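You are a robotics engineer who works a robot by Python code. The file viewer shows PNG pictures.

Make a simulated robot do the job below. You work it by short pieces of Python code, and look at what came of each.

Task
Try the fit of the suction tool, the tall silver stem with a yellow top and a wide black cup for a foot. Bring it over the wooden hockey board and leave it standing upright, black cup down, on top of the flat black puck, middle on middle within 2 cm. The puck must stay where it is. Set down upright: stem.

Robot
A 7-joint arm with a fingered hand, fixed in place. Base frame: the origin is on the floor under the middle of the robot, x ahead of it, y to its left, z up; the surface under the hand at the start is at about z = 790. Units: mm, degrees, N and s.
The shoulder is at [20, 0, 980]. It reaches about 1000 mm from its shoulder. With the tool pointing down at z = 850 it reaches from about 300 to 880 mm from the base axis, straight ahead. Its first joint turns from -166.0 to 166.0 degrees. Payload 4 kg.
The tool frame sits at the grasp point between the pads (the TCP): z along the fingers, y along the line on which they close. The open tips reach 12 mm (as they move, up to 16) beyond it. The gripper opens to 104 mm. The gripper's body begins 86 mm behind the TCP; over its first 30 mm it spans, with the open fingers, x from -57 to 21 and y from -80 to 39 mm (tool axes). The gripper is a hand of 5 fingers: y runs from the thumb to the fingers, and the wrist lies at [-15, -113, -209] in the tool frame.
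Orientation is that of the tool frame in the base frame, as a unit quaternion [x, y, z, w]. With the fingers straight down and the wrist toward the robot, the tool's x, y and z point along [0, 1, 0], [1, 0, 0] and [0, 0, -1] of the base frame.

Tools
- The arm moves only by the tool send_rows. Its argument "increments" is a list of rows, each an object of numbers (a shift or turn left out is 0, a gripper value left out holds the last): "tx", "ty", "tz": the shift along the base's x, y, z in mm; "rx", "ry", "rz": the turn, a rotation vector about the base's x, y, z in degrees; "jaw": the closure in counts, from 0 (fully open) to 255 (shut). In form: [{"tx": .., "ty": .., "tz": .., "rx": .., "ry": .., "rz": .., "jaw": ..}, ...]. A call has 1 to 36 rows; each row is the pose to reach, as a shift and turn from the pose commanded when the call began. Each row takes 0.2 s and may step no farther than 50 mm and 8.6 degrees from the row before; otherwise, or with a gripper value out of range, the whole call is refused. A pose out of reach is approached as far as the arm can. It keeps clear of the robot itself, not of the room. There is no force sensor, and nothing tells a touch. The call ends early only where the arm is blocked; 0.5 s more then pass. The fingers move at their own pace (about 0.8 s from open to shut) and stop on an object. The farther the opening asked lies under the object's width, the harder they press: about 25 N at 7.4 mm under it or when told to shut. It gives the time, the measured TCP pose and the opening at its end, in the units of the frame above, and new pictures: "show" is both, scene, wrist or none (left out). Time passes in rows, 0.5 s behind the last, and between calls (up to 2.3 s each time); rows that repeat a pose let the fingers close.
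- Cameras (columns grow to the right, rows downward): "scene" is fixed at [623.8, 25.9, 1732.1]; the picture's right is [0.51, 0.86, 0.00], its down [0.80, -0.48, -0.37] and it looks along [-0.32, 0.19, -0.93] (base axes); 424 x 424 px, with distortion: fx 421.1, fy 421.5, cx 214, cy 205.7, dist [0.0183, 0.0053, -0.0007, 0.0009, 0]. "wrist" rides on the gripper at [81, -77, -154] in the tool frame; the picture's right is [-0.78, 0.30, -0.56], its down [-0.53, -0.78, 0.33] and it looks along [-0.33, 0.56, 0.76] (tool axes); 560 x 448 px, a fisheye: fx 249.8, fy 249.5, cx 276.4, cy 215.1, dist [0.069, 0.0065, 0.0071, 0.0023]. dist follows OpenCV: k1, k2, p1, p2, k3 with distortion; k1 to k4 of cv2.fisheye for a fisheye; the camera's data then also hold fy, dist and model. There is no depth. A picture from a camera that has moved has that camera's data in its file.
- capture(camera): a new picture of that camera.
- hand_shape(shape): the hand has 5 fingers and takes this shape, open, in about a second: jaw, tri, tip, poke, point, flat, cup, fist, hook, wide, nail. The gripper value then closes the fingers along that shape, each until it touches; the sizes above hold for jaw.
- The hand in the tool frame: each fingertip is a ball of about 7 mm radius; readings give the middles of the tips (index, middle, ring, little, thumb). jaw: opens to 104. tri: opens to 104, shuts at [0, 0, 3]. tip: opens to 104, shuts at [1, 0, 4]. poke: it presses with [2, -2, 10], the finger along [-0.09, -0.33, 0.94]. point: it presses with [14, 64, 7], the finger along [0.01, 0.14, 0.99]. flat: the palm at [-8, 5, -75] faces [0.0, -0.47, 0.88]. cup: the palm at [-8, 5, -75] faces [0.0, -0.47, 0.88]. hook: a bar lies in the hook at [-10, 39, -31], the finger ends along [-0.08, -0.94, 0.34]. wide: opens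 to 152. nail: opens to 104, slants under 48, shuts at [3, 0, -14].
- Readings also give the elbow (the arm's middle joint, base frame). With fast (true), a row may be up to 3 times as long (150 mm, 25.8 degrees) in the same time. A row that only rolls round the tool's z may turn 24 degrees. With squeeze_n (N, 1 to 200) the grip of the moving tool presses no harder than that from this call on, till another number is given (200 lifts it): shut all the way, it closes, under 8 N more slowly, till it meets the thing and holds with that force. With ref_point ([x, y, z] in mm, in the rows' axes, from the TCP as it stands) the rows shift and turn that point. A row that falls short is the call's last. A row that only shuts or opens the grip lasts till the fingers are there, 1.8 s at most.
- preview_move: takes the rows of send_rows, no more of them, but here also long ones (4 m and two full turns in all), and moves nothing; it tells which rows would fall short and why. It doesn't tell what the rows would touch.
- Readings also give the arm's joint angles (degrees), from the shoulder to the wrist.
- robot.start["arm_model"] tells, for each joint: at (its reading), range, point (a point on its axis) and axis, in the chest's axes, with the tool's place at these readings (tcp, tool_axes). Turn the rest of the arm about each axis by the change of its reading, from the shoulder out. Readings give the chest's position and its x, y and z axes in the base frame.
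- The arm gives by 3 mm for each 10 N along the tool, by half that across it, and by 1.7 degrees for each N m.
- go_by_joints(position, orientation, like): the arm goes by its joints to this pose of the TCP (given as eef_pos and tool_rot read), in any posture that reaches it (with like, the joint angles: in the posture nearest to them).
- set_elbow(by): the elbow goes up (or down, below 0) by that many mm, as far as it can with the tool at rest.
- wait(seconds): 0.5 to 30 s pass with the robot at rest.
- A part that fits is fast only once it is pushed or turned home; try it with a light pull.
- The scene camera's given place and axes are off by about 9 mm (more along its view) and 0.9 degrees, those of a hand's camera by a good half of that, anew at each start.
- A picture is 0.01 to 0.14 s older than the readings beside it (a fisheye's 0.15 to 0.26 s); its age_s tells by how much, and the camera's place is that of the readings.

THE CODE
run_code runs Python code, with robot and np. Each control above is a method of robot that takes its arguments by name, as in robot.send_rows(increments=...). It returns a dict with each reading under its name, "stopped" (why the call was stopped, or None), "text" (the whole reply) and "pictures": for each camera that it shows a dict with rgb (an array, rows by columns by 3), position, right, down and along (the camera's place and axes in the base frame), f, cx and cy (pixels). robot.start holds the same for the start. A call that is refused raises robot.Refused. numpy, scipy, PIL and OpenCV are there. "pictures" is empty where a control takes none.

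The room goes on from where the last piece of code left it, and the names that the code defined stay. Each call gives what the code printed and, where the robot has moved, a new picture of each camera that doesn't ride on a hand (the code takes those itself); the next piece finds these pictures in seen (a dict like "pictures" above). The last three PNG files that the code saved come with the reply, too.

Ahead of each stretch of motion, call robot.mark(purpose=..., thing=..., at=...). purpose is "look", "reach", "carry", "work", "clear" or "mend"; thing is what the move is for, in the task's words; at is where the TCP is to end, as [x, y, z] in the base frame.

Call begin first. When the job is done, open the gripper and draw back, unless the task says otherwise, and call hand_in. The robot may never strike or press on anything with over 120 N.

Request:
begin()

```text
The code runs in /workdir/runs/start0.
time: 0.0
eef_pos: [177.2, 400.3, 1045.9]
tool_rot: [0.708, 0.707, 0.0, 0.0]
grip_width: 103.7
shape: jaw
fingertips: [[6.1, 57.9, 2.4], [-11.1, 59.1, 3.4], [-28.6, 59.0, -0.4], [-42.7, 56.3, -18.5], [0.8, -59.5, 2.3]]
joint angles: [-83.7, 3.4, 0.0, 102.6, -38.6, 73.5, 94.8]
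elbow: [21.5, 19.5, 1359.8]
chest position: [0.7, 0.3, 981.1]
chest axes: [[1.0, -0.0002, 0.0], [0.0002, 1.0, 0.0], [0.0, 0.0, 1.0]]
at 0 s; pictures: scene
```

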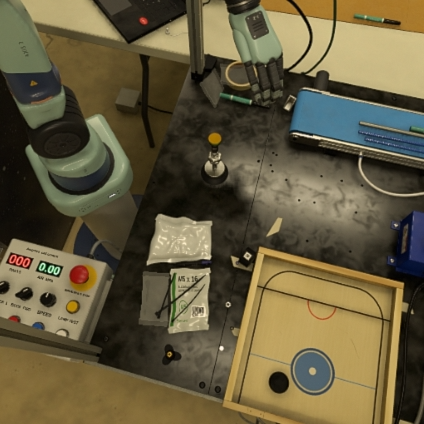

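```python
import numpy as np, cv2, os
from PIL import Image
s=robot.start
for k,v in s.items():
    if k!='pictures': print(k, v)
for k,p in s['pictures'].items():
    print(k,{a:b for a,b in p.items() if a!='rgb'})
sc=s['pictures']['scene']
Image.fromarray(sc['rgb']).resize((1272,1272),Image.LANCZOS).save('scene0.png')
w=robot.capture(camera='wrist')
print(w.keys())
print({a:b for a,b in w['pictures']['wrist'].items() if a!='rgb'})
Image.fromarray(w['pictures']['wrist']['rgb']).resize((1120,896),Image.LANCZOS).save('wrist0.png')
```

```text
stopped None
text time: 0.0
eef_pos: [177.2, 400.3, 1045.9]
tool_rot: [0.708, 0.707, 0.0, 0.0]
grip_width: 103.7
shape: jaw
fingertips: [[6.1, 57.9, 2.4], [-11.1, 59.1, 3.4], [-28.6, 59.0, -0.4], [-42.7, 56.3, -18.5], [0.8, -59.5, 2.3]]
joint angles: [-83.7, 3.4, 0.0, 102.6, -38.6, 73.5, 94.8]
elbow: [21.5, 19.5, 1359.8]
chest position: [0.7, 0.3, 981.1]
chest axes: [[1.0, -0.0002, 0.0], [0.0002, 1.0, 0.0], [0.0, 0.0, 1.0]]
time 0.0
eef_pos [177.2, 400.3, 1045.9]
tool_rot [0.708, 0.707, 0.0, 0.0]
grip_width 103.7
shape jaw
fingertips [[6.1, 57.9, 2.4], [-11.1, 59.1, 3.4], [-28.6, 59.0, -0.4], [-42.7, 56.3, -18.5], [0.8, -59.5, 2.3]]
joint angles [-83.7, 3.4, 0.0, 102.6, -38.6, 73.5, 94.8]
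elbow [21.5, 19.5, 1359.8]
chest position [0.7, 0.3, 981.1]
chest axes [[1.0, -0.0002, 0.0], [0.0002, 1.0, 0.0], [0.0, 0.0, 1.0]]
arm_model {'at': [-83.69, 3.37, -0.02, 102.6, -38.58, 73.53, 94.84], 'range': [[-164.0, 164.0], [-84.0, 118.0], [-147.0, 147.0], [2.0, 152.0], [-164.0, 164.0], [-115.0, 115.0], [-172.0, 172.0]], 'point': [[20.0, 0.0, -190.0], [20.0, 0.0, 0.0], [20.7, 6.7, 113.8], [22.5, 22.2, 379.3], [35.3, 138.4, 345.9], [62.7, 385.3, 274.8], [104.8, 385.3, 218.9]], 'axis': [[0.0, 0.0, -1.0], [-0.9939, 0.1099, 0.0], [0.0065, 0.0584, 0.9983], [-0.9939, 0.1102, 0.0], [0.1059, 0.9556, -0.2751], [-0.7958, -0.0844, -0.5996], [0.6017, 0.0, -0.7987]], 'slides': [False, False, False, False, False, False, False], 'tcp': [176.2, 400.3, 65.6], 'tool_axes': [[0.0001, 1.0, 0.0], [1.0, -0.0001, -0.0001], [-0.0001, 0.0, -1.0]]}
scene {'position': array([ 623.8,   25.9, 1732.1]), 'right': array([0.5139, 0.8579, 0.    ]), 'down': array([ 0.7965, -0.4772, -0.3713]), 'along': array([-0.3185,  0.1908, -0.9285]), 'f': 421.1, 'cx': 214.0, 'cy': 205.7, 'fy': 421.5, 'dist': array([ 0.0183,  0.0053, -0.0007,  0.0009,  0.    ]), 'model': 'radial', 'age_s': 0.077}
wrist {'position': array([  98.2,  481.2, 1200.4]), 'right': array([ 0.2948, -0.777 ,  0.5562]), 'down': array([-0.7775, -0.5334, -0.333 ]), 'along': array([ 0.5554, -0.3343, -0.7614]), 'f': 249.8, 'cx': 276.4, 'cy': 215.1, 'fy': 249.5, 'dist': array([0.069 , 0.0065, 0.0071, 0.0023]), 'model': 'fisheye', 'age_s': 0.213}
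dict_keys(['stopped', 'text', 'taken', 'pictures'])
{'position': array([  98.2,  481.2, 1200.4]), 'right': array([ 0.2948, -0.777 ,  0.5562]), 'down': array([-0.7775, -0.5334, -0.333 ]), 'along': array([ 0.5554, -0.3343, -0.7614]), 'f': 249.8, 'cx': 276.4, 'cy': 215.1, 'fy': 249.5, 'dist': array([0.069 , 0.0065, 0.0071, 0.0023]), 'model': 'fisheye', 'age_s': 0.213}
at 0 s; pictures: scene0.png, wrist0.png
```

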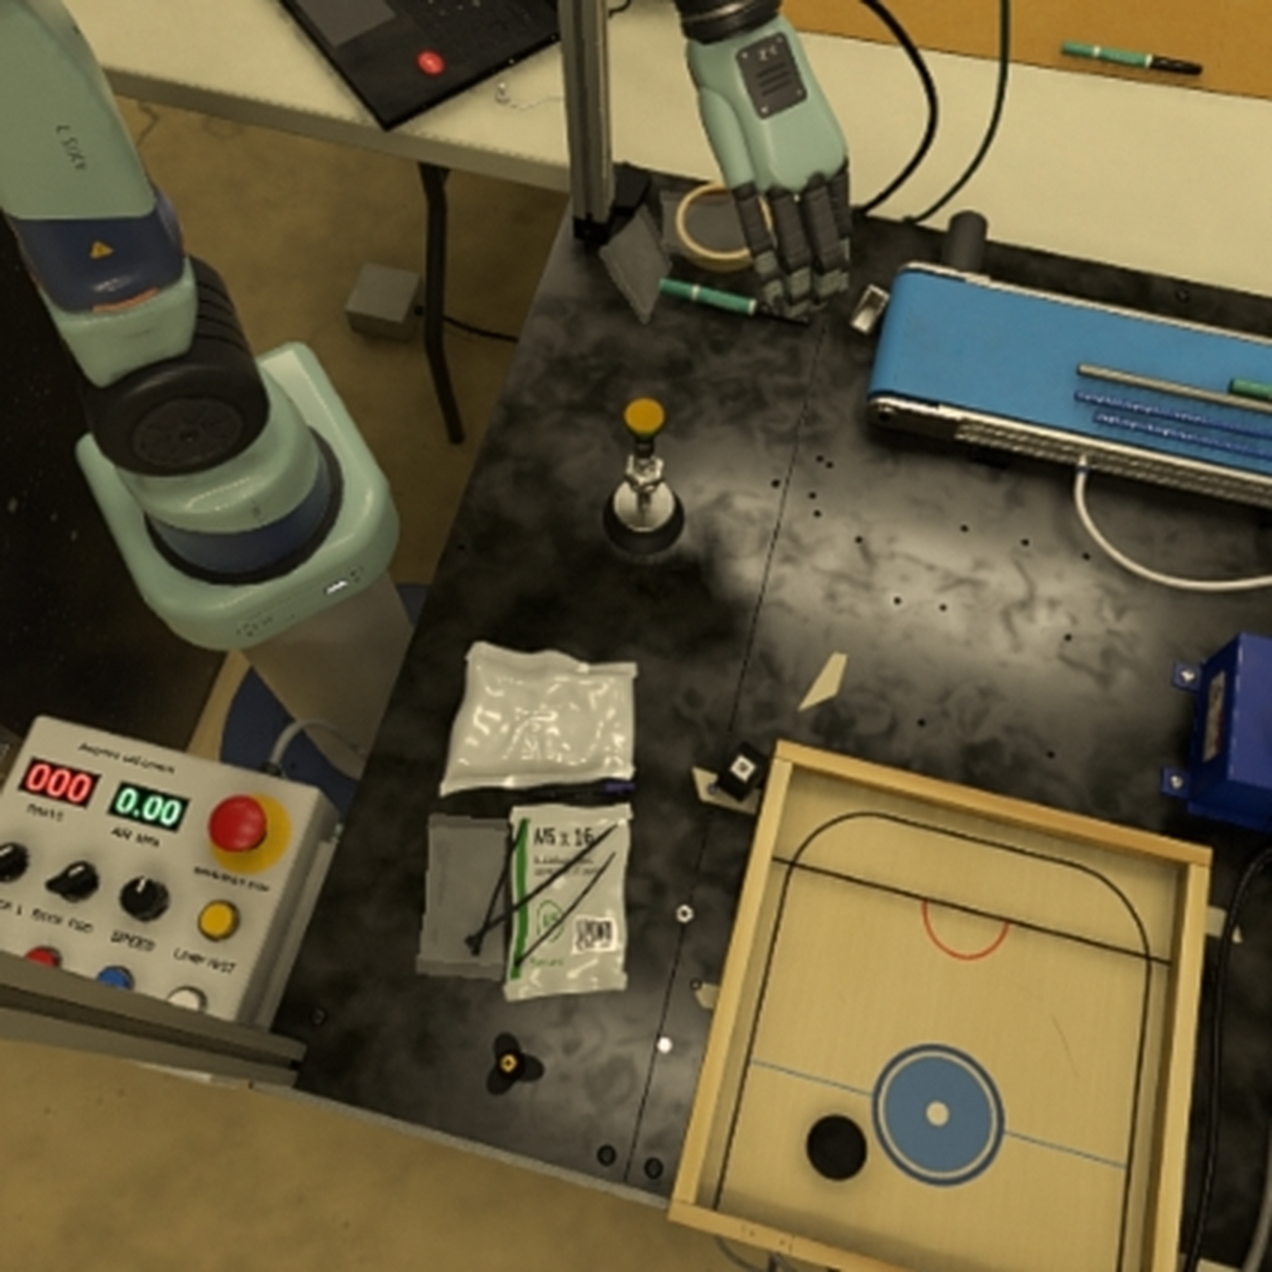

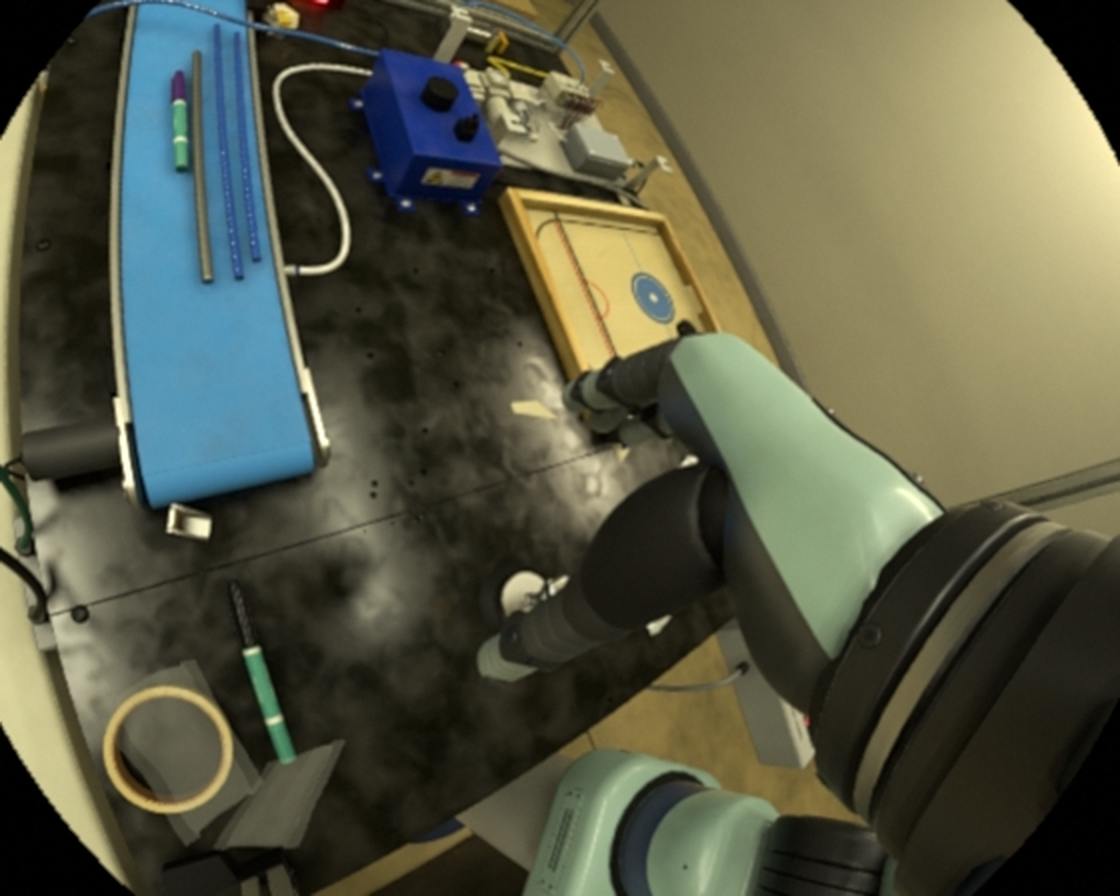

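```python
from scipy.spatial.transform import Rotation as R
def ray(p,u,v):
    K=np.array([[p['f'],0,p['cx']],[0,p.get('fy',p['f']),p['cy']],[0,0,1.]])
    pt=np.array([[[u,v]]],float)
    if p.get('model')=='fisheye':
        xd=(u-p['cx'])/p['f']; yd=(v-p['cy'])/p['fy']; rd=np.hypot(xd,yd); k=p['dist']
        th=rd
        for _ in range(20):
            f=th*(1+k[0]*th**2+k[1]*th**4+k[2]*th**6+k[3]*th**8)-rd
            df=1+3*k[0]*th**2+5*k[1]*th**4+7*k[2]*th**6+9*k[3]*th**8
            th-=f/df
        d=np.array([np.sin(th)*xd/max(rd,1e-9),np.sin(th)*yd/max(rd,1e-9),np.cos(th)])
    else:
        x,y=cv2.undistortPoints(pt,K,np.array(p['dist']))[0,0]; d=np.array([x,y,1.])
    d=d[0]*np.array(p['right'])+d[1]*np.array(p['down'])+d[2]*np.array(p['along'])
    return np.array(p['position']),d/np.linalg.norm(d)
def onz(p,u,v,z):
    o,d=ray(p,u,v); return o+d*(z-o[2])/d[2]
def proj(p,P):
    P=np.atleast_2d(np.array(P,float))-np.array(p['position'])
    c=np.stack([P@np.array(p['right']),P@np.array(p['down']),P@np.array(p['along'])],1)
    k=p['dist']
    if p.get('model')=='fisheye':
        r=np.hypot(c[:,0],c[:,1]); th=np.arctan2(r,c[:,2])
        rd=th*(1+k[0]*th**2+k[1]*th**4+k[2]*th**6+k[3]*th**8)
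        x=rd*c[:,0]/r;y=rd*c[:,1]/r
    else:
        x0=c[:,0]/c[:,2];y0=c[:,1]/c[:,2];r2=x0**2+y0**2
        g=1+k[0]*r2+k[1]*r2**2+k[4]*r2**3
        x=x0*g+2*k[2]*x0*y0+k[3]*(r2+2*x0**2); y=y0*g+k[2]*(r2+2*y0**2)+2*k[3]*x0*y0
    return np.stack([p['f']*x+p['cx'],p['fy']*y+p['cy']],1)
def tri(rays):
    A=np.zeros((3,3));b=np.zeros(3)
    for o,d in rays:
        M=np.eye(3)-np.outer(d,d);A+=M;b+=M@o
    X=np.linalg.solve(A,b)
    return X,[float(np.linalg.norm(np.cross(X-o,d))) for o,d in rays]
def crop(p,x0,y0,x1,y1,k,name,gamma=1.0,pts=None,grid=10):
    im=p['rgb'][y0:y1,x0:x1].astype(float)/255
    im=(im**gamma*255).astype(np.uint8)
    im=cv2.resize(im,None,fx=k,fy=k,interpolation=cv2.INTER_CUBIC)
    im=np.ascontiguousarray(im)
    for x in range((x0//grid+1)*grid,x1,grid):
        X=int((x-x0+.5)*k); cv2.line(im,(X,0),(X,8),(255,0,0),1); cv2.putText(im,str(x),(X-12,20),0,0.38,(255,255,0),1)
    for y in range((y0//grid+1)*grid,y1,grid):
        Y=int((y-y0+.5)*k); cv2.line(im,(0,Y),(8,Y),(255,0,0),1); cv2.putText(im,str(y),(10,Y+4),0,0.38,(255,255,0),1)
    if pts is not None:
        for u,v in pts: cv2.circle(im,(int((u-x0+.5)*k),int((v-y0+.5)*k)),1,(255,0,255),-1)
    Image.fromarray(im).save(name)
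w0=w['pictures']['wrist']
def avgcap(cam,n=6):
    ps=[robot.capture(camera=cam)['pictures'][cam] for _ in range(n)]
    p=dict(ps[-1]); p['rgb']=np.mean([q['rgb'].astype(float) for q in ps],0).round().astype(np.uint8); return p
crop(sc,185,120,245,200,14,'a.png',0.6)
crop(sc,250,345,340,424,11,'b.png',0.7)
crop(w0,225,265,315,345,11,'c.png',0.6)
print(onz(sc,214.3,172,790),onz(sc,278.3,382,810))
```

```text
[223.61554804 266.50121118 790.        ] [701.85702064 129.9335541  810.        ]
at 0 s; pictures: a.png, b.png, c.png
```

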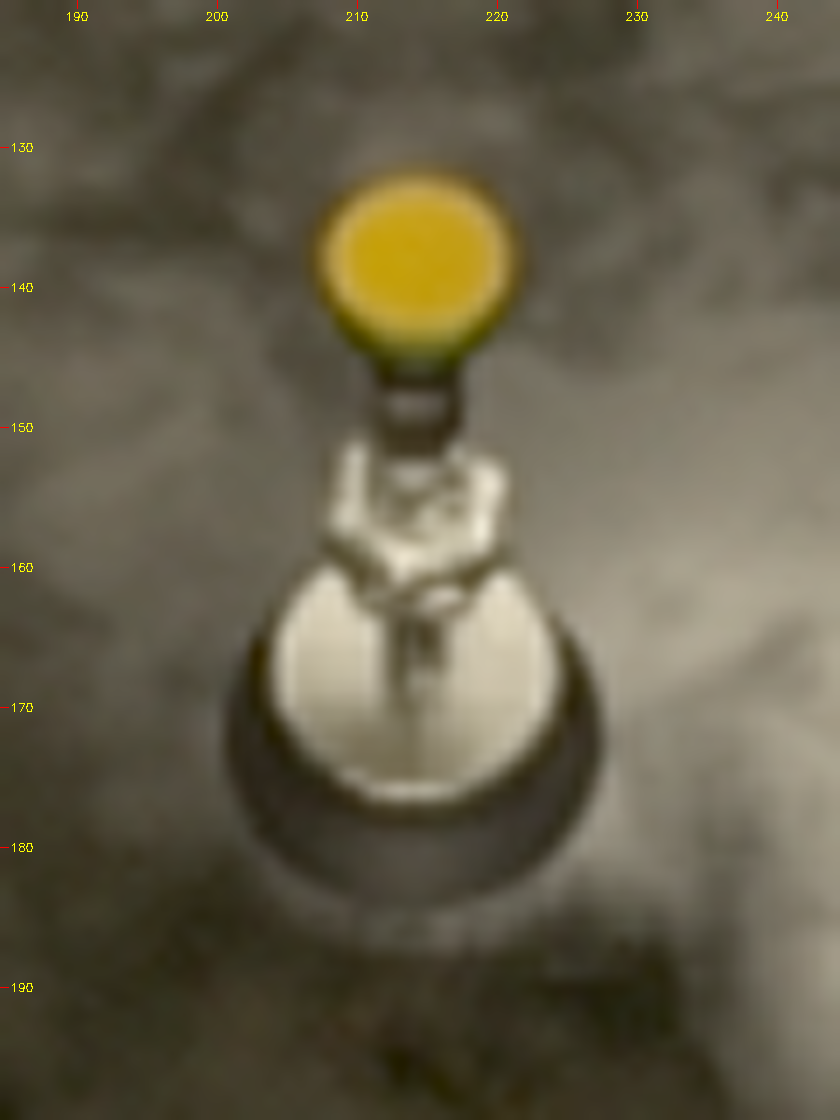

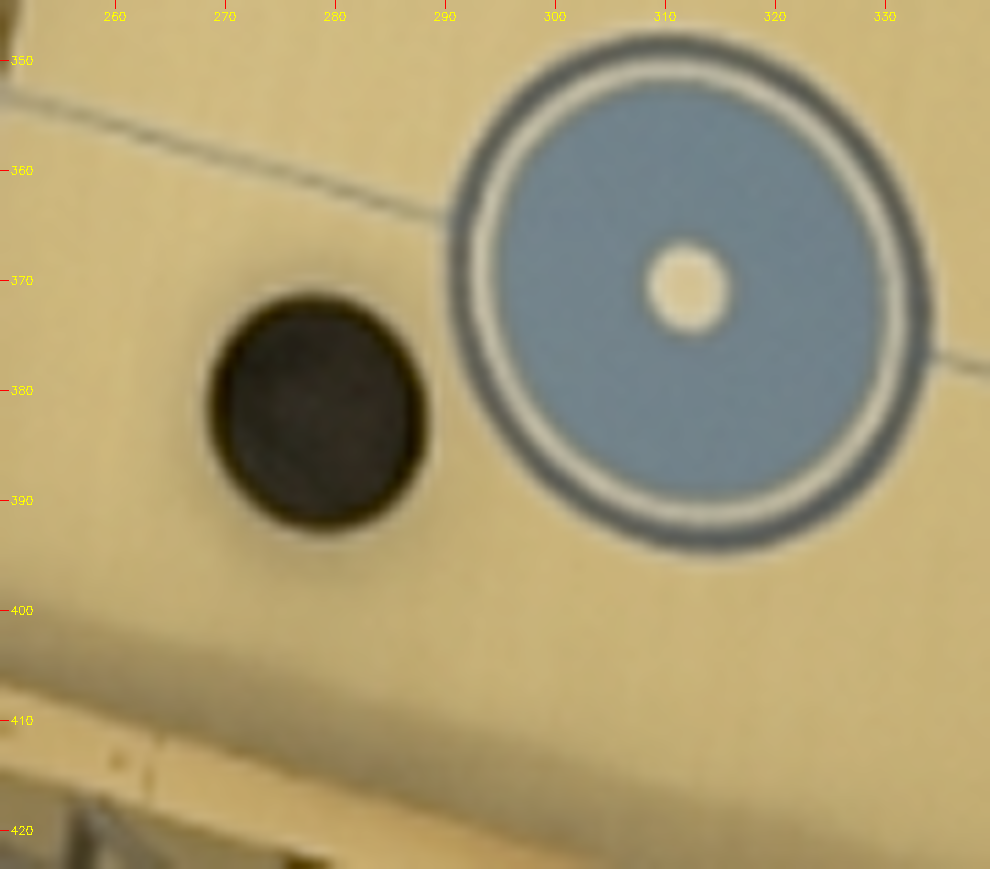

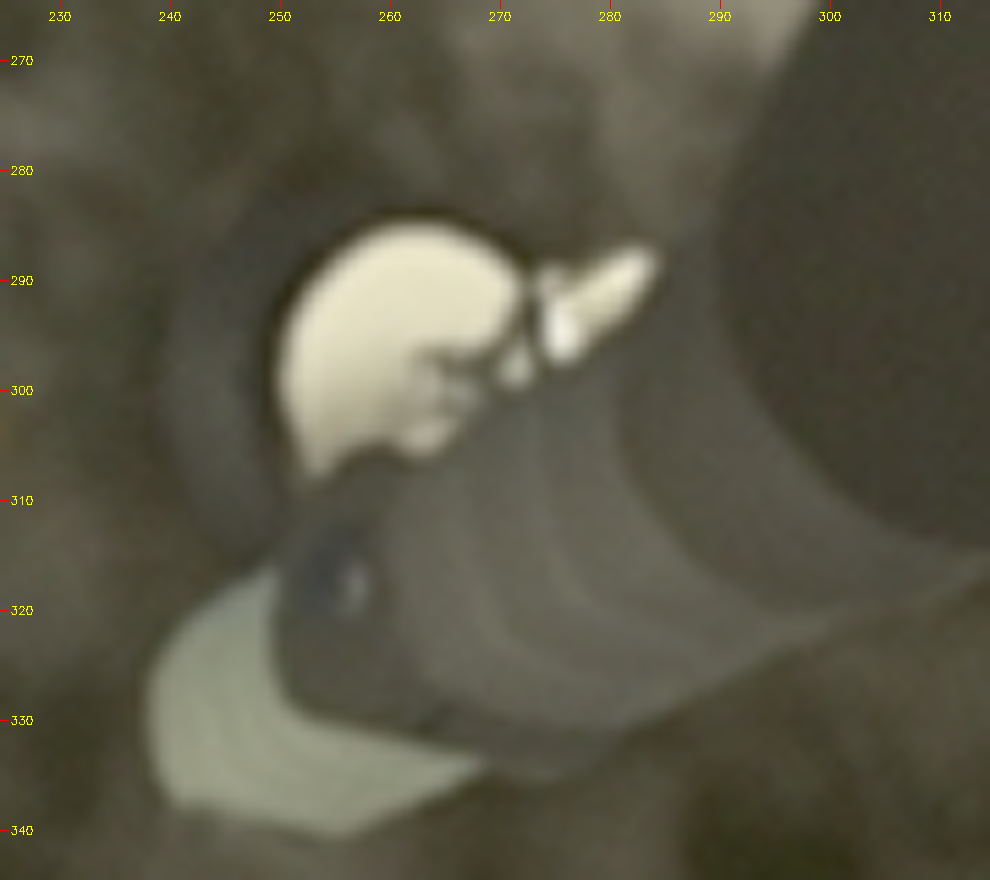

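```python
for z in (900,920,940,960): print(z,onz(sc,214.3,137.8,z))
for z in (800,810,820,830): print('disc',z,onz(sc,214.2,167,z))
print(tri([ray(sc,214.2,167),ray(w0,263,298)]))
sc=avgcap('scene',8); w0=avgcap('wrist',8)
crop(w0,240,80,400,240,7,'a.png',0.8)
crop(sc,210,200,424,424,5,'b.png',0.8)
crop(w0,60,180,300,420,5,'c.png',0.6)
```

```text
900 [196.27249813 282.79045763 900.        ]
920 [206.54836646 276.61594837 920.        ]
940 [216.82423479 270.44143911 940.        ]
960 [227.10010312 264.26692986 960.        ]
disc 800 [215.94802821 270.79945013 800.        ]
disc 810 [220.32365284 268.17205554 810.        ]
disc 820 [224.69927747 265.54466094 820.        ]
disc 830 [229.0749021  262.91726635 830.        ]
(array([217.48140071, 271.35275846, 801.13489064]), [1.3259015589496725, 1.3259015589497118])
at 0 s; pictures: a.png, b.png, c.png
```

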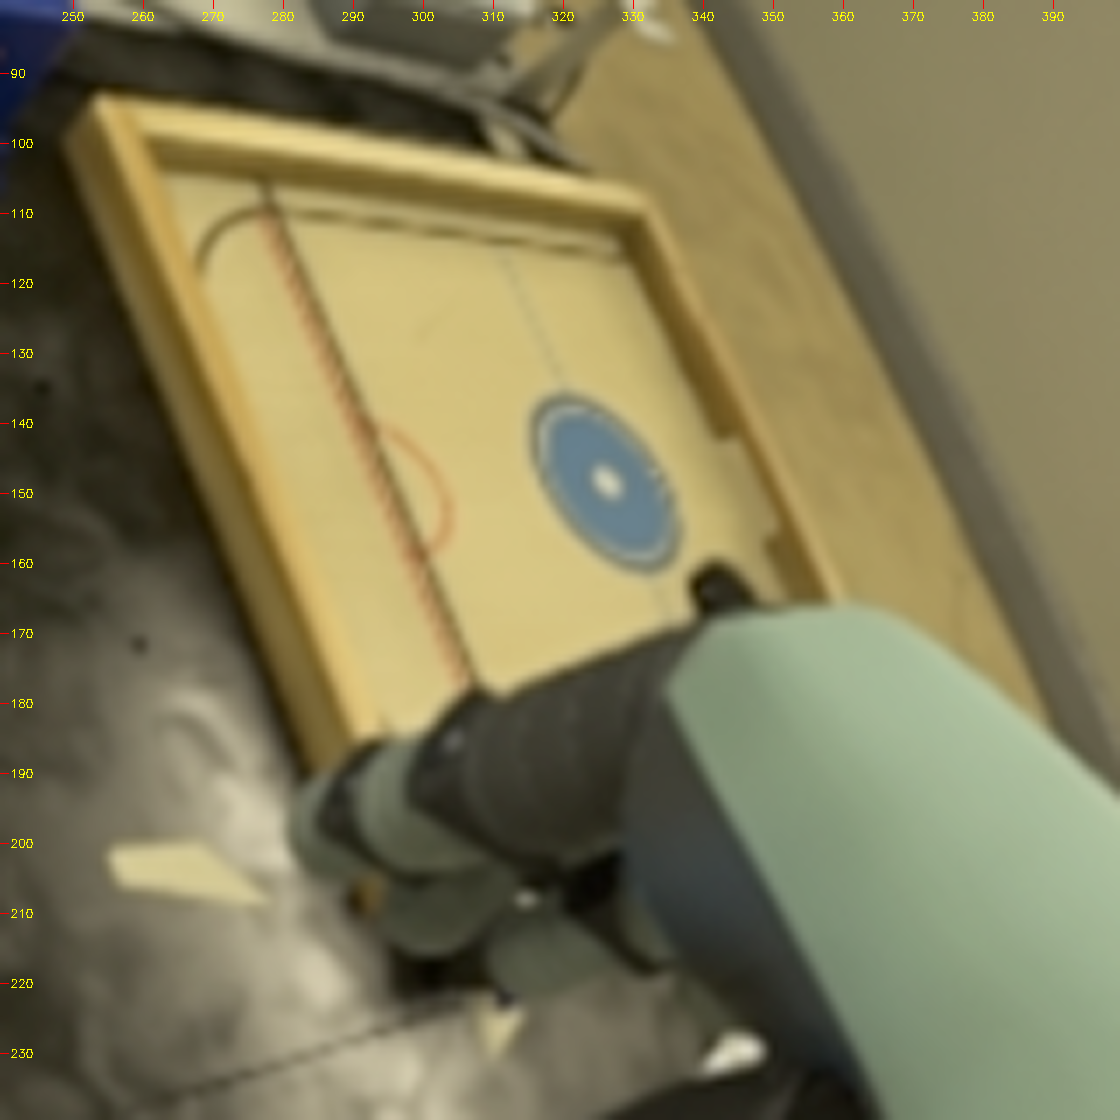

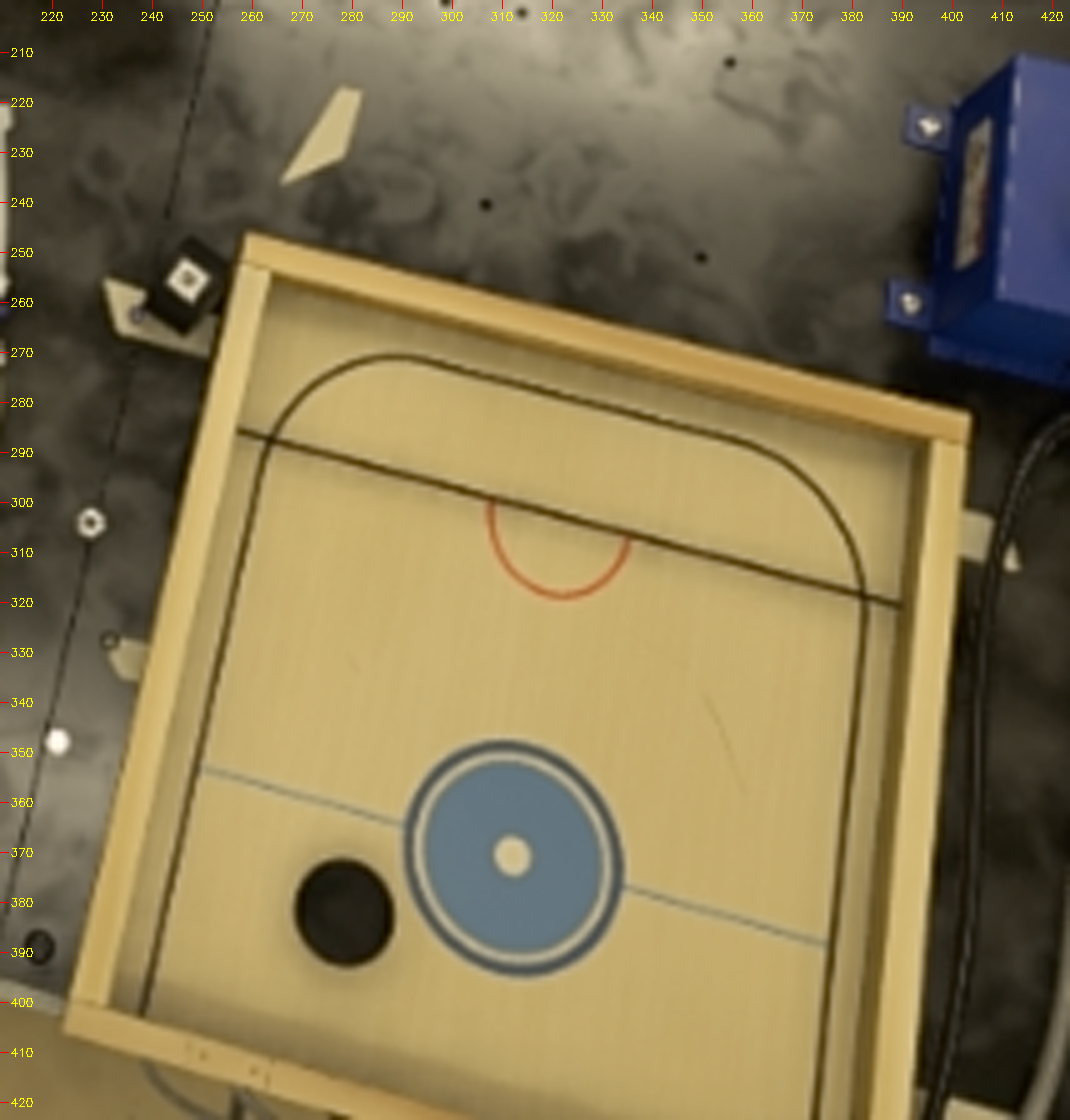

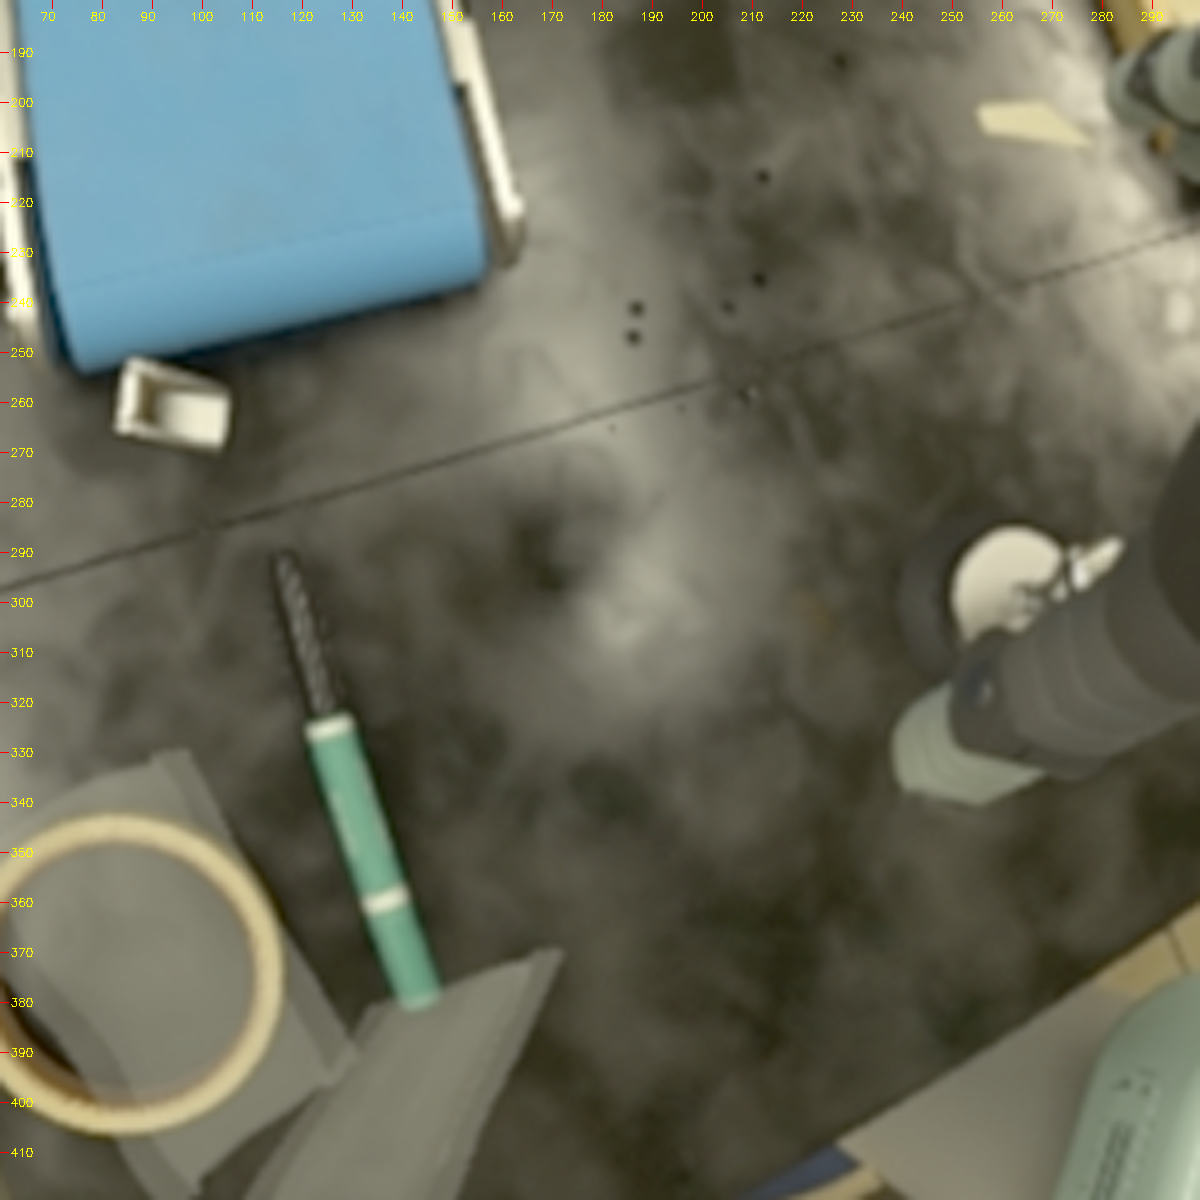

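```python
crop(sc,190,50,380,240,6,'a.png',0.7)
crop(w0,150,70,290,270,5,'b.png',0.6)
```

```text
at 0 s; pictures: a.png, b.png
```

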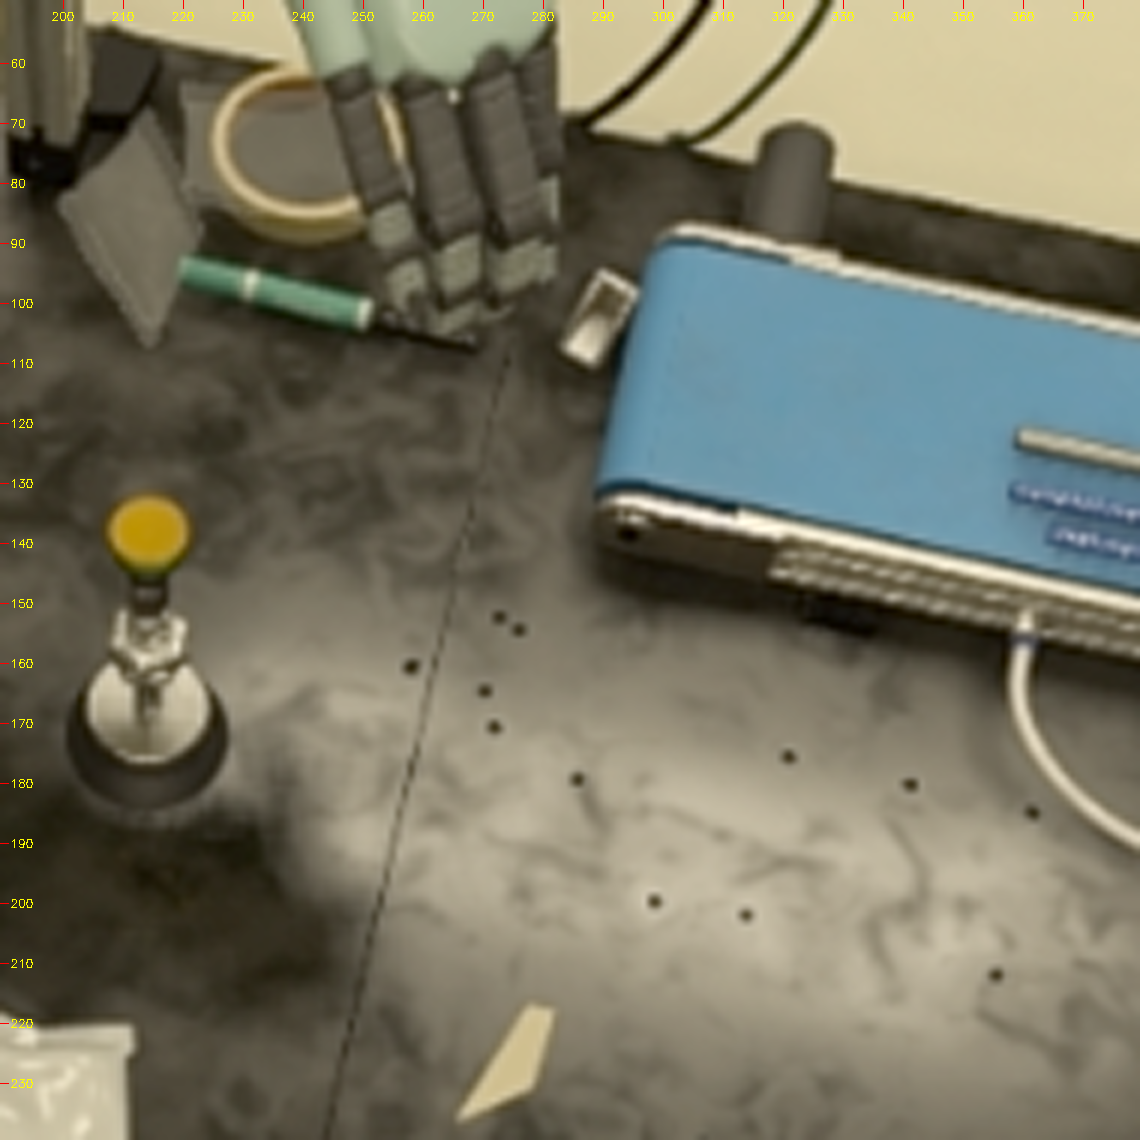

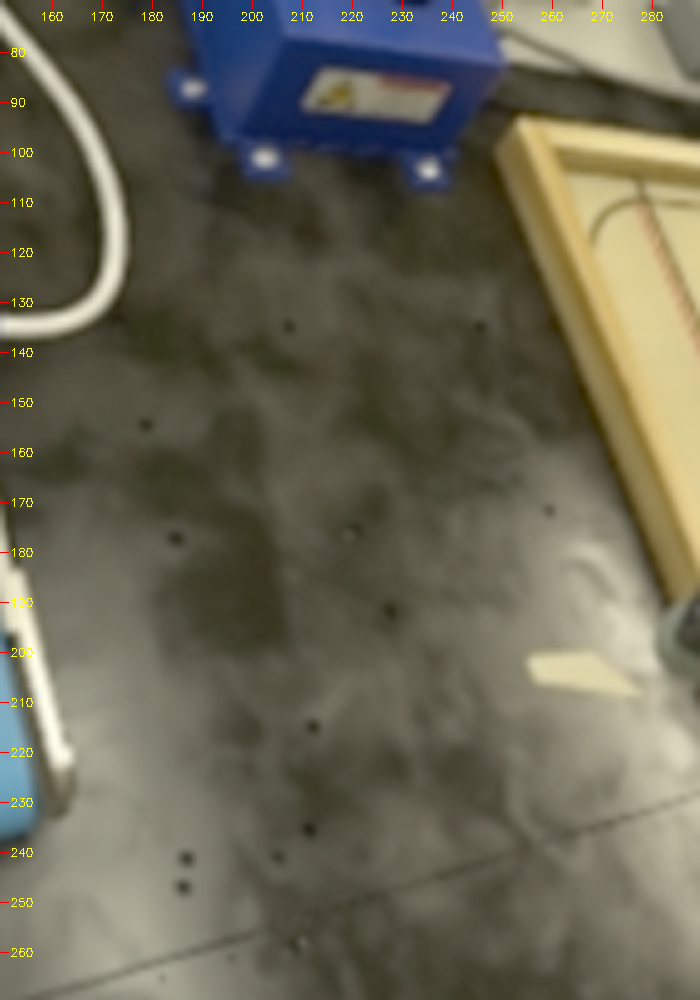

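```python
def blob(p,u,v,r=3,dark=True):
    g=p['rgb'].astype(float).mean(2)
    for _ in range(2):
        x0,y0=int(round(u)),int(round(v))
        a=g[y0-r:y0+r+1,x0-r:x0+r+1]
        m=np.median(a); wgt=(m-a) if dark else (a-m)
        wgt=np.clip(wgt-0.4*wgt.max(),0,None)
        yy,xx=np.mgrid[y0-r:y0+r+1,x0-r:x0+r+1]
        u,v=(wgt*xx).sum()/wgt.sum(),(wgt*yy).sum()/wgt.sum()
    return float(u),float(v)
holes={'h1':((272.7,152.4),(186.3,247)),'h2':((276,154.4),(187,241.2)),'h3':((270.3,164.7),(205.3,241)),'h4':((271.8,170.6),(211.5,235.4)),
'h5':((285.7,179.4),(212.3,215)),'h6':((320.9,175.6),(184.9,177.4)),'h7':((341.2,180.2),(178.8,154.6)),'h8':((298.6,199.8),(227.7,191.7)),
'h9':((355.5,212),(207.5,135)),'h10':((306.7,240.4),(259.5,171.7)),'h11':((349.7,251),(245.6,135))}
obs={}
for k,(a,b) in holes.items():
    a=blob(sc,*a,r=2);b=blob(w0,*b,r=2); obs[k]={'sc':a,'w0':b}
obs['dot']={'sc':blob(sc,312,370.7,6,False),'w0':blob(w0,326.2,148.5,4,False)}
obs['scr1']={'sc':blob(sc,395.5,224.7,3,False),'w0':blob(w0,202.6,101.4,3,False)}
obs['scr2']={'sc':blob(sc,391.6,260,3,False),'w0':blob(w0,235.4,103.6,3,False)}
obs['tapetip']={'sc':(265.7,236.5),'w0':(278.5,208.7)}
obs['corner']={'sc':(404,282),'w0':(253.7,93)}
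obs['penring']={'sc':(231,96.7),'w0':(136.6,359.6)}
obs['bag']={'sc':(214.5,108),'w0':(172.5,369.3)}
obs['red1']={'sc':(307.7,299.5),'w0':(299.3,159.5)}
for k,o in obs.items():
    X,e=tri([ray(sc,*o['sc']),ray(w0,*o['w0'])]); print(k,X.round(1),np.round(e,1))
```

```text
h1 [243.7 432.1 767. ] [0.7 0.7]
h2 [253.3 436.  767.3] [0.8 0.8]
h3 [271.5 406.7 769.2] [1.2 1.2]
h4 [287.6 400.7 768.8] [1.2 1.2]
h5 [325.7 417.7 767.5] [1.5 1.5]
h6 [362.7 501.4 767. ] [2.4 2.4]
h7 [399.5 538.5 766.5] [2.9 2.9]
h8 [388.8 412.9 770.8] [2.3 2.3]
h9 [486.5 515.9 767.9] [3.7 3.7]
h10 [485.2 369.9 771.1] [3.7 3.7]
h11 [557.9 442.9 769.2] [4.2 4.2]
dot [726.  212.3 777. ] [6.2 6.2]
scr1 [561.4 575.9 772.6] [4.3 4.3]
scr2 [624.2 510.3 775.2] [4.6 4.6]
tapetip [427.3 291.2 771.5] [3.2 3.2]
corner [677.4 489.8 799.7] [4.9 4.9]
penring [ 41.9 425.9 773.2] [2.4 2.4]
bag [ 49.8 368.4 773.4] [2.8 2.8]
red1 [599.7 288.6 779. ] [3.6 3.6]
at 0 s; pictures: none, as the robot has not moved
```

```python
from scipy.optimize import least_squares
views={'sc':sc,'w0':w0}
toolR={'w0':R.from_quat(s['tool_rot']).as_matrix()}
def adj(p,d):
    # d: 3 shift in camera axes, 3 rotvec in camera axes (deg)
    M=np.stack([p['right'],p['down'],p['along']],1).astype(float)
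    U,_,Vt=np.linalg.svd(M);M=U@Vt
    q=dict(p); q['position']=np.array(p['position'])+M@d[:3]
    M2=M@R.from_rotvec(np.radians(d[3:6])).as_matrix()
    q['right'],q['down'],q['along']=M2[:,0],M2[:,1],M2[:,2]
    return q
table=set(list(holes)+['tapetip'])
sig={'corner':1.0,'bag':1.5,'tapetip':1.0,'red1':1.0,'penring':0.8}
def BA(zsig=8,verbose=True,extra=None):
    names=[k for k in obs if len(obs[k])>=2]
    X0=[tri([ray(views[v],*uv) for v,uv in obs[k].items()])[0] for k in names]
    wv=[v for v in views if v[0]=='w']
    def cams(x):
        C={}
        for v in views:
            if v[0]=='s': C[v]=adj(views[v],x[:6])
            else:
                i=wv.index(v); C[v]=adj(adj(views[v],x[6:12]),x[13+6*i:19+6*i])
        return C
    n0=13+6*len(wv)
    def res(x):
        C=cams(x);r=[x[:6]/np.array([5,5,10,.55,.55,.55]),x[6:12]/np.array([3,3,5,.35,.35,.35]),[(x[12]-790)/zsig]]
        r.append(x[13:n0]/np.tile([.7,.7,.7,.1,.1,.1],len(wv)))
        P=x[n0:].reshape(-1,3)
        for v in views:
            idx=[i for i,k in enumerate(names) if v in obs[k]]
            if not idx: continue
            uv=proj(C[v],P[idx]); t=np.array([obs[names[i]][v] for i in idx]); sg=np.array([sig.get(names[i],0.4) for i in idx])
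            r.append(((uv-t)/sg[:,None]).ravel())
        r.append([(P[i,2]-x[12])/0.5 for i,k in enumerate(names) if k in table])
        if extra: r.append(extra(C,dict(zip(names,P)),x))
        return np.concatenate(r)
    x0=np.concatenate([np.zeros(12),[785],np.zeros(6*len(wv)),np.ravel(X0)])
    o=least_squares(res,x0,loss='soft_l1',f_scale=2)
    x=o.x;C=cams(x);P=dict(zip(names,x[n0:].reshape(-1,3)))
    cov=np.linalg.inv(o.jac.T@o.jac);sd=np.sqrt(np.diag(cov))
    if verbose:
        print('scene',x[:6].round(2),'wrist',x[6:12].round(2),'zt',x[12].round(1),'+-',sd[12].round(1),'cost',round(o.cost,1))
        for i,k in enumerate(names):
            print(k,P[k].round(1),sd[n0+3*i:n0+3*i+3].round(1),{v:np.round(proj(C[v],P[k])[0]-obs[k][v],1).tolist() for v in obs[k]})
    return x,C,P
x,C,P=BA()
zt=x[12]
b=onz(C['sc'],214,172.3,zt+1);print('base',b)
for z in (920,930,940,950,960): print(z,onz(C['sc'],214.3,137.8,z))
print('puck',onz(C['sc'],278.4,382,P['dot'][2]+6))
print('post',onz(C['sc'],197,78,zt), 'post2',onz(C['sc'],99,357,zt))
pv=robot.preview_move(increments=[dict(tx=45,ty=-130,tz=-30),dict(tx=45,ty=-130,tz=-110),dict(tx=45,ty=-130,tz=-30),dict(tx=530,ty=-270,tz=-30),dict(tx=530,ty=-270,tz=-90)])
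print(pv['text'])
```

```text
scene [ 2.87 -1.23  1.09  0.44 -0.03 -0.67] wrist [ 1.29  0.4  -0.96 -0.15  0.12  0.37] zt 783.0 +- 5.8 cost 4.5
h1 [239.1 432.6 782.9] [4.  3.9 5.8] {'sc': [0.0, -0.1], 'w0': [0.1, -0.0]}
h2 [248.6 436.5 783. ] [4.  3.9 5.8] {'sc': [-0.0, -0.0], 'w0': [0.0, -0.0]}
h3 [266.6 408.  783. ] [4.  3.9 5.8] {'sc': [0.1, 0.1], 'w0': [-0.0, 0.1]}
h4 [282.3 402.1 783. ] [4.1 3.9 5.8] {'sc': [0.0, -0.0], 'w0': [0.0, 0.0]}
h5 [319.5 418.6 782.8] [4.2 4.  5.8] {'sc': [-0.1, -0.3], 'w0': [0.1, -0.1]}
h6 [355.7 500.4 783. ] [4.4 4.2 5.8] {'sc': [-0.0, -0.0], 'w0': [-0.0, -0.0]}
h7 [391.8 536.5 783. ] [4.7 4.4 5.8] {'sc': [-0.0, -0.0], 'w0': [0.0, -0.0]}
h8 [382.1 414.1 783.1] [4.5 4.1 5.8] {'sc': [-0.1, 0.3], 'w0': [-0.2, 0.1]}
h9 [477.6 514.8 783. ] [5.2 4.5 5.8] {'sc': [-0.0, -0.0], 'w0': [0.0, -0.0]}
h10 [477.2 371.9 783. ] [5.  4.2 5.8] {'sc': [0.2, 0.1], 'w0': [-0.0, 0.2]}
h11 [548.4 443.4 782.9] [5.6 4.5 5.8] {'sc': [0.0, -0.0], 'w0': [0.1, 0.0]}
dot [715.8 216.4 787.4] [7.  5.1 6.7] {'sc': [0.2, -0.0], 'w0': [0.1, 0.2]}
scr1 [551.1 573.4 788.1] [5.8 4.9 6.1] {'sc': [-0.1, 0.0], 'w0': [-0.0, -0.1]}
scr2 [613.4 509.4 789.5] [6.2 4.9 6.1] {'sc': [-0.1, 0.0], 'w0': [-0.0, -0.1]}
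tapetip [420.5 294.5 783. ] [4.9 4.5 5.8] {'sc': [0.3, -0.1], 'w0': [0.2, 0.2]}
corner [666.2 489.4 813. ] [6.8 5.2 6.6] {'sc': [-0.1, 0.1], 'w0': [-0.1, -0.2]}
penring [ 41.8 426.2 788.9] [4.6 4.1 7.5] {'sc': [-0.1, -0.0], 'w0': [-0.0, -0.1]}
bag [ 48.5 369.9 786.5] [5.  4.6 9. ] {'sc': [-0.4, -0.2], 'w0': [-0.1, -0.2]}
red1 [590.9 291.9 789.9] [6.1 4.9 6.9] {'sc': [-0.3, 0.0], 'w0': [-0.1, -0.3]}
base [213.22617226 273.38557831 783.97677275]
920 [198.56376009 282.0921844  920.        ]
930 [203.8054377 278.9754339 930.       ]
940 [209.04711532 275.85868339 940.        ]
950 [214.28879294 272.74193289 950.        ]
960 [219.53047056 269.62518238 960.        ]
puck [698.01717747 142.87152007 793.36942678]
post [-62.2769657  379.69864104 782.97677275] post2 [ 466.89412816 -156.61914654  782.97677275]
every row is in reach
fingertips at the last pose, as now bent (base frame): [[764.0, 136.0, 953.0], [765.0, 119.0, 952.0], [765.0, 102.0, 956.0], [763.0, 87.0, 975.0], [647.0, 130.0, 954.0]]
at 0 s; pictures: scene
```

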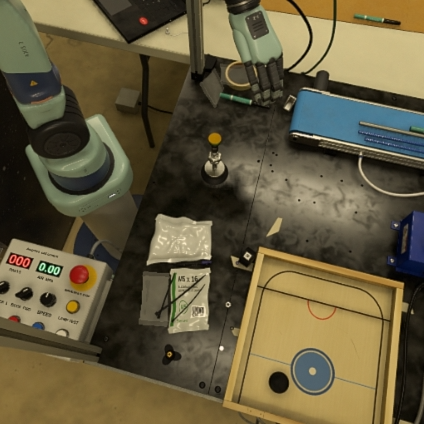

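```python
cur=np.array(s['eef_pos'],float); last=s
def smooth(n): 
    t=np.arange(1,n+1)/n; return 3*t**2-2*t**3
def go(target,n,jaw=None,**kw):
    global cur,last
    d=np.array(target,float)-cur
    rows=[]
    for a in smooth(n):
        r=dict(tx=float(d[0]*a),ty=float(d[1]*a),tz=float(d[2]*a))
        if jaw is not None: r['jaw']=jaw
        rows.append(r)
    last=robot.send_rows(increments=rows,**kw)
    cur=np.array(target,float)
    print(last['text']); return last
robot.mark(purpose='reach',thing='suction tool (stem)',at=[213,276,1000])
go([213,276,1000],7)
w1=avgcap('wrist',8); views['w1']=w1
Image.fromarray(w1['rgb']).resize((1120,896),Image.LANCZOS).save('a.png')
```

```text
time: 1.9
eef_pos: [211.4, 275.8, 999.6]
tool_rot: [0.708, 0.707, 0.001, 0.0]
grip_width: 103.7
shape: jaw
fingertips: [[6.1, 57.9, 2.4], [-11.1, 59.1, 3.4], [-28.6, 59.0, -0.4], [-42.7, 56.3, -18.5], [0.8, -59.5, 2.3]]
joint angles: [-77.4, -12.2, -3.5, 124.2, -41.3, 63.1, 91.6]
elbow: [2.9, -77.0, 1351.7]
joints allow a turn about the tool's z of: [120.0, -180.0]
chest position: [0.7, 0.3, 981.1]
chest axes: [[1.0, 0.0, 0.0], [0.0, 1.0, 0.0], [0.0, 0.0, 1.0]]
at 2 s; pictures: scene, a.png
```

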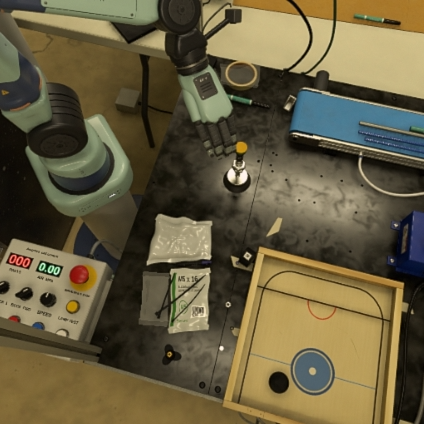

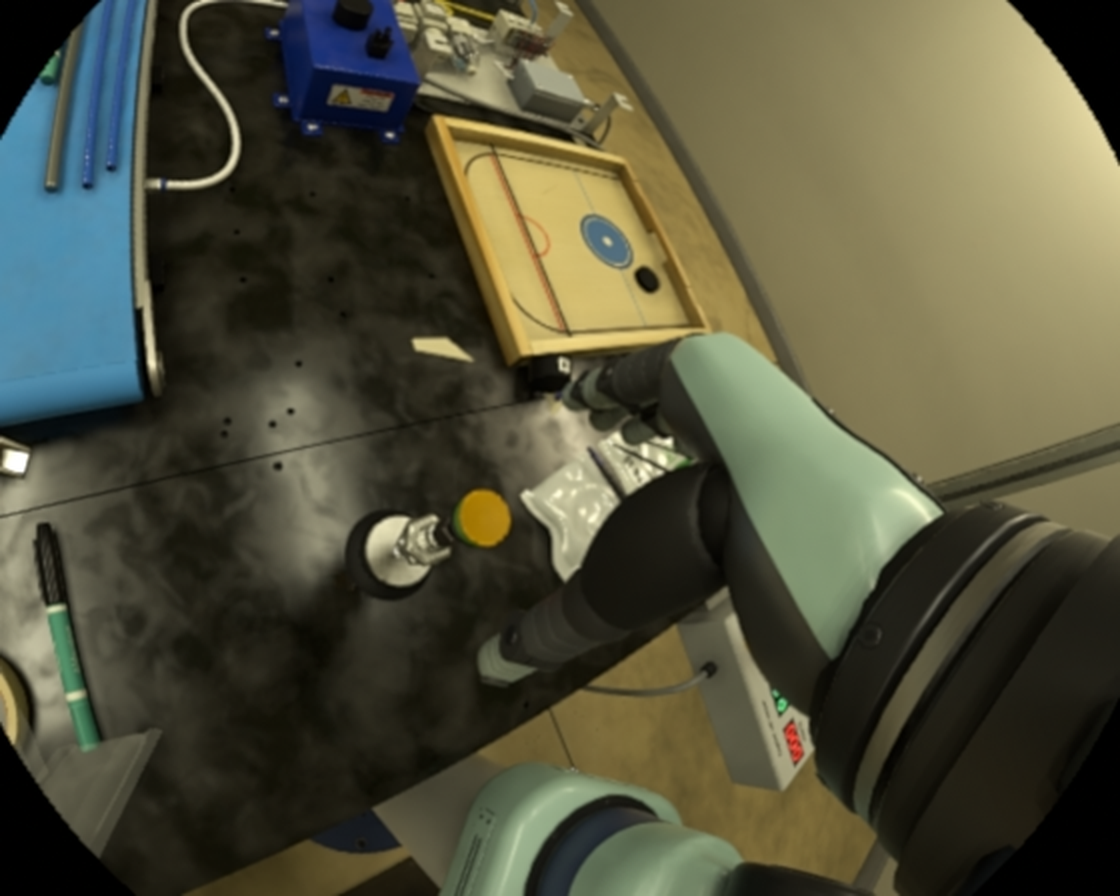

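```python
s1=avgcap('scene',8)
crop(s1,190,105,280,205,11,'a.png',0.6)
crop(w1,160,225,280,315,9,'b.png',0.6)
d=np.abs(s1['rgb'].astype(int)-sc['rgb'].astype(int)).max(2)
Image.fromarray(np.clip(d*3,0,255).astype(np.uint8)).resize((848,848)).save('c.png')
```

```text
at 2 s; pictures: a.png, b.png, c.png
```

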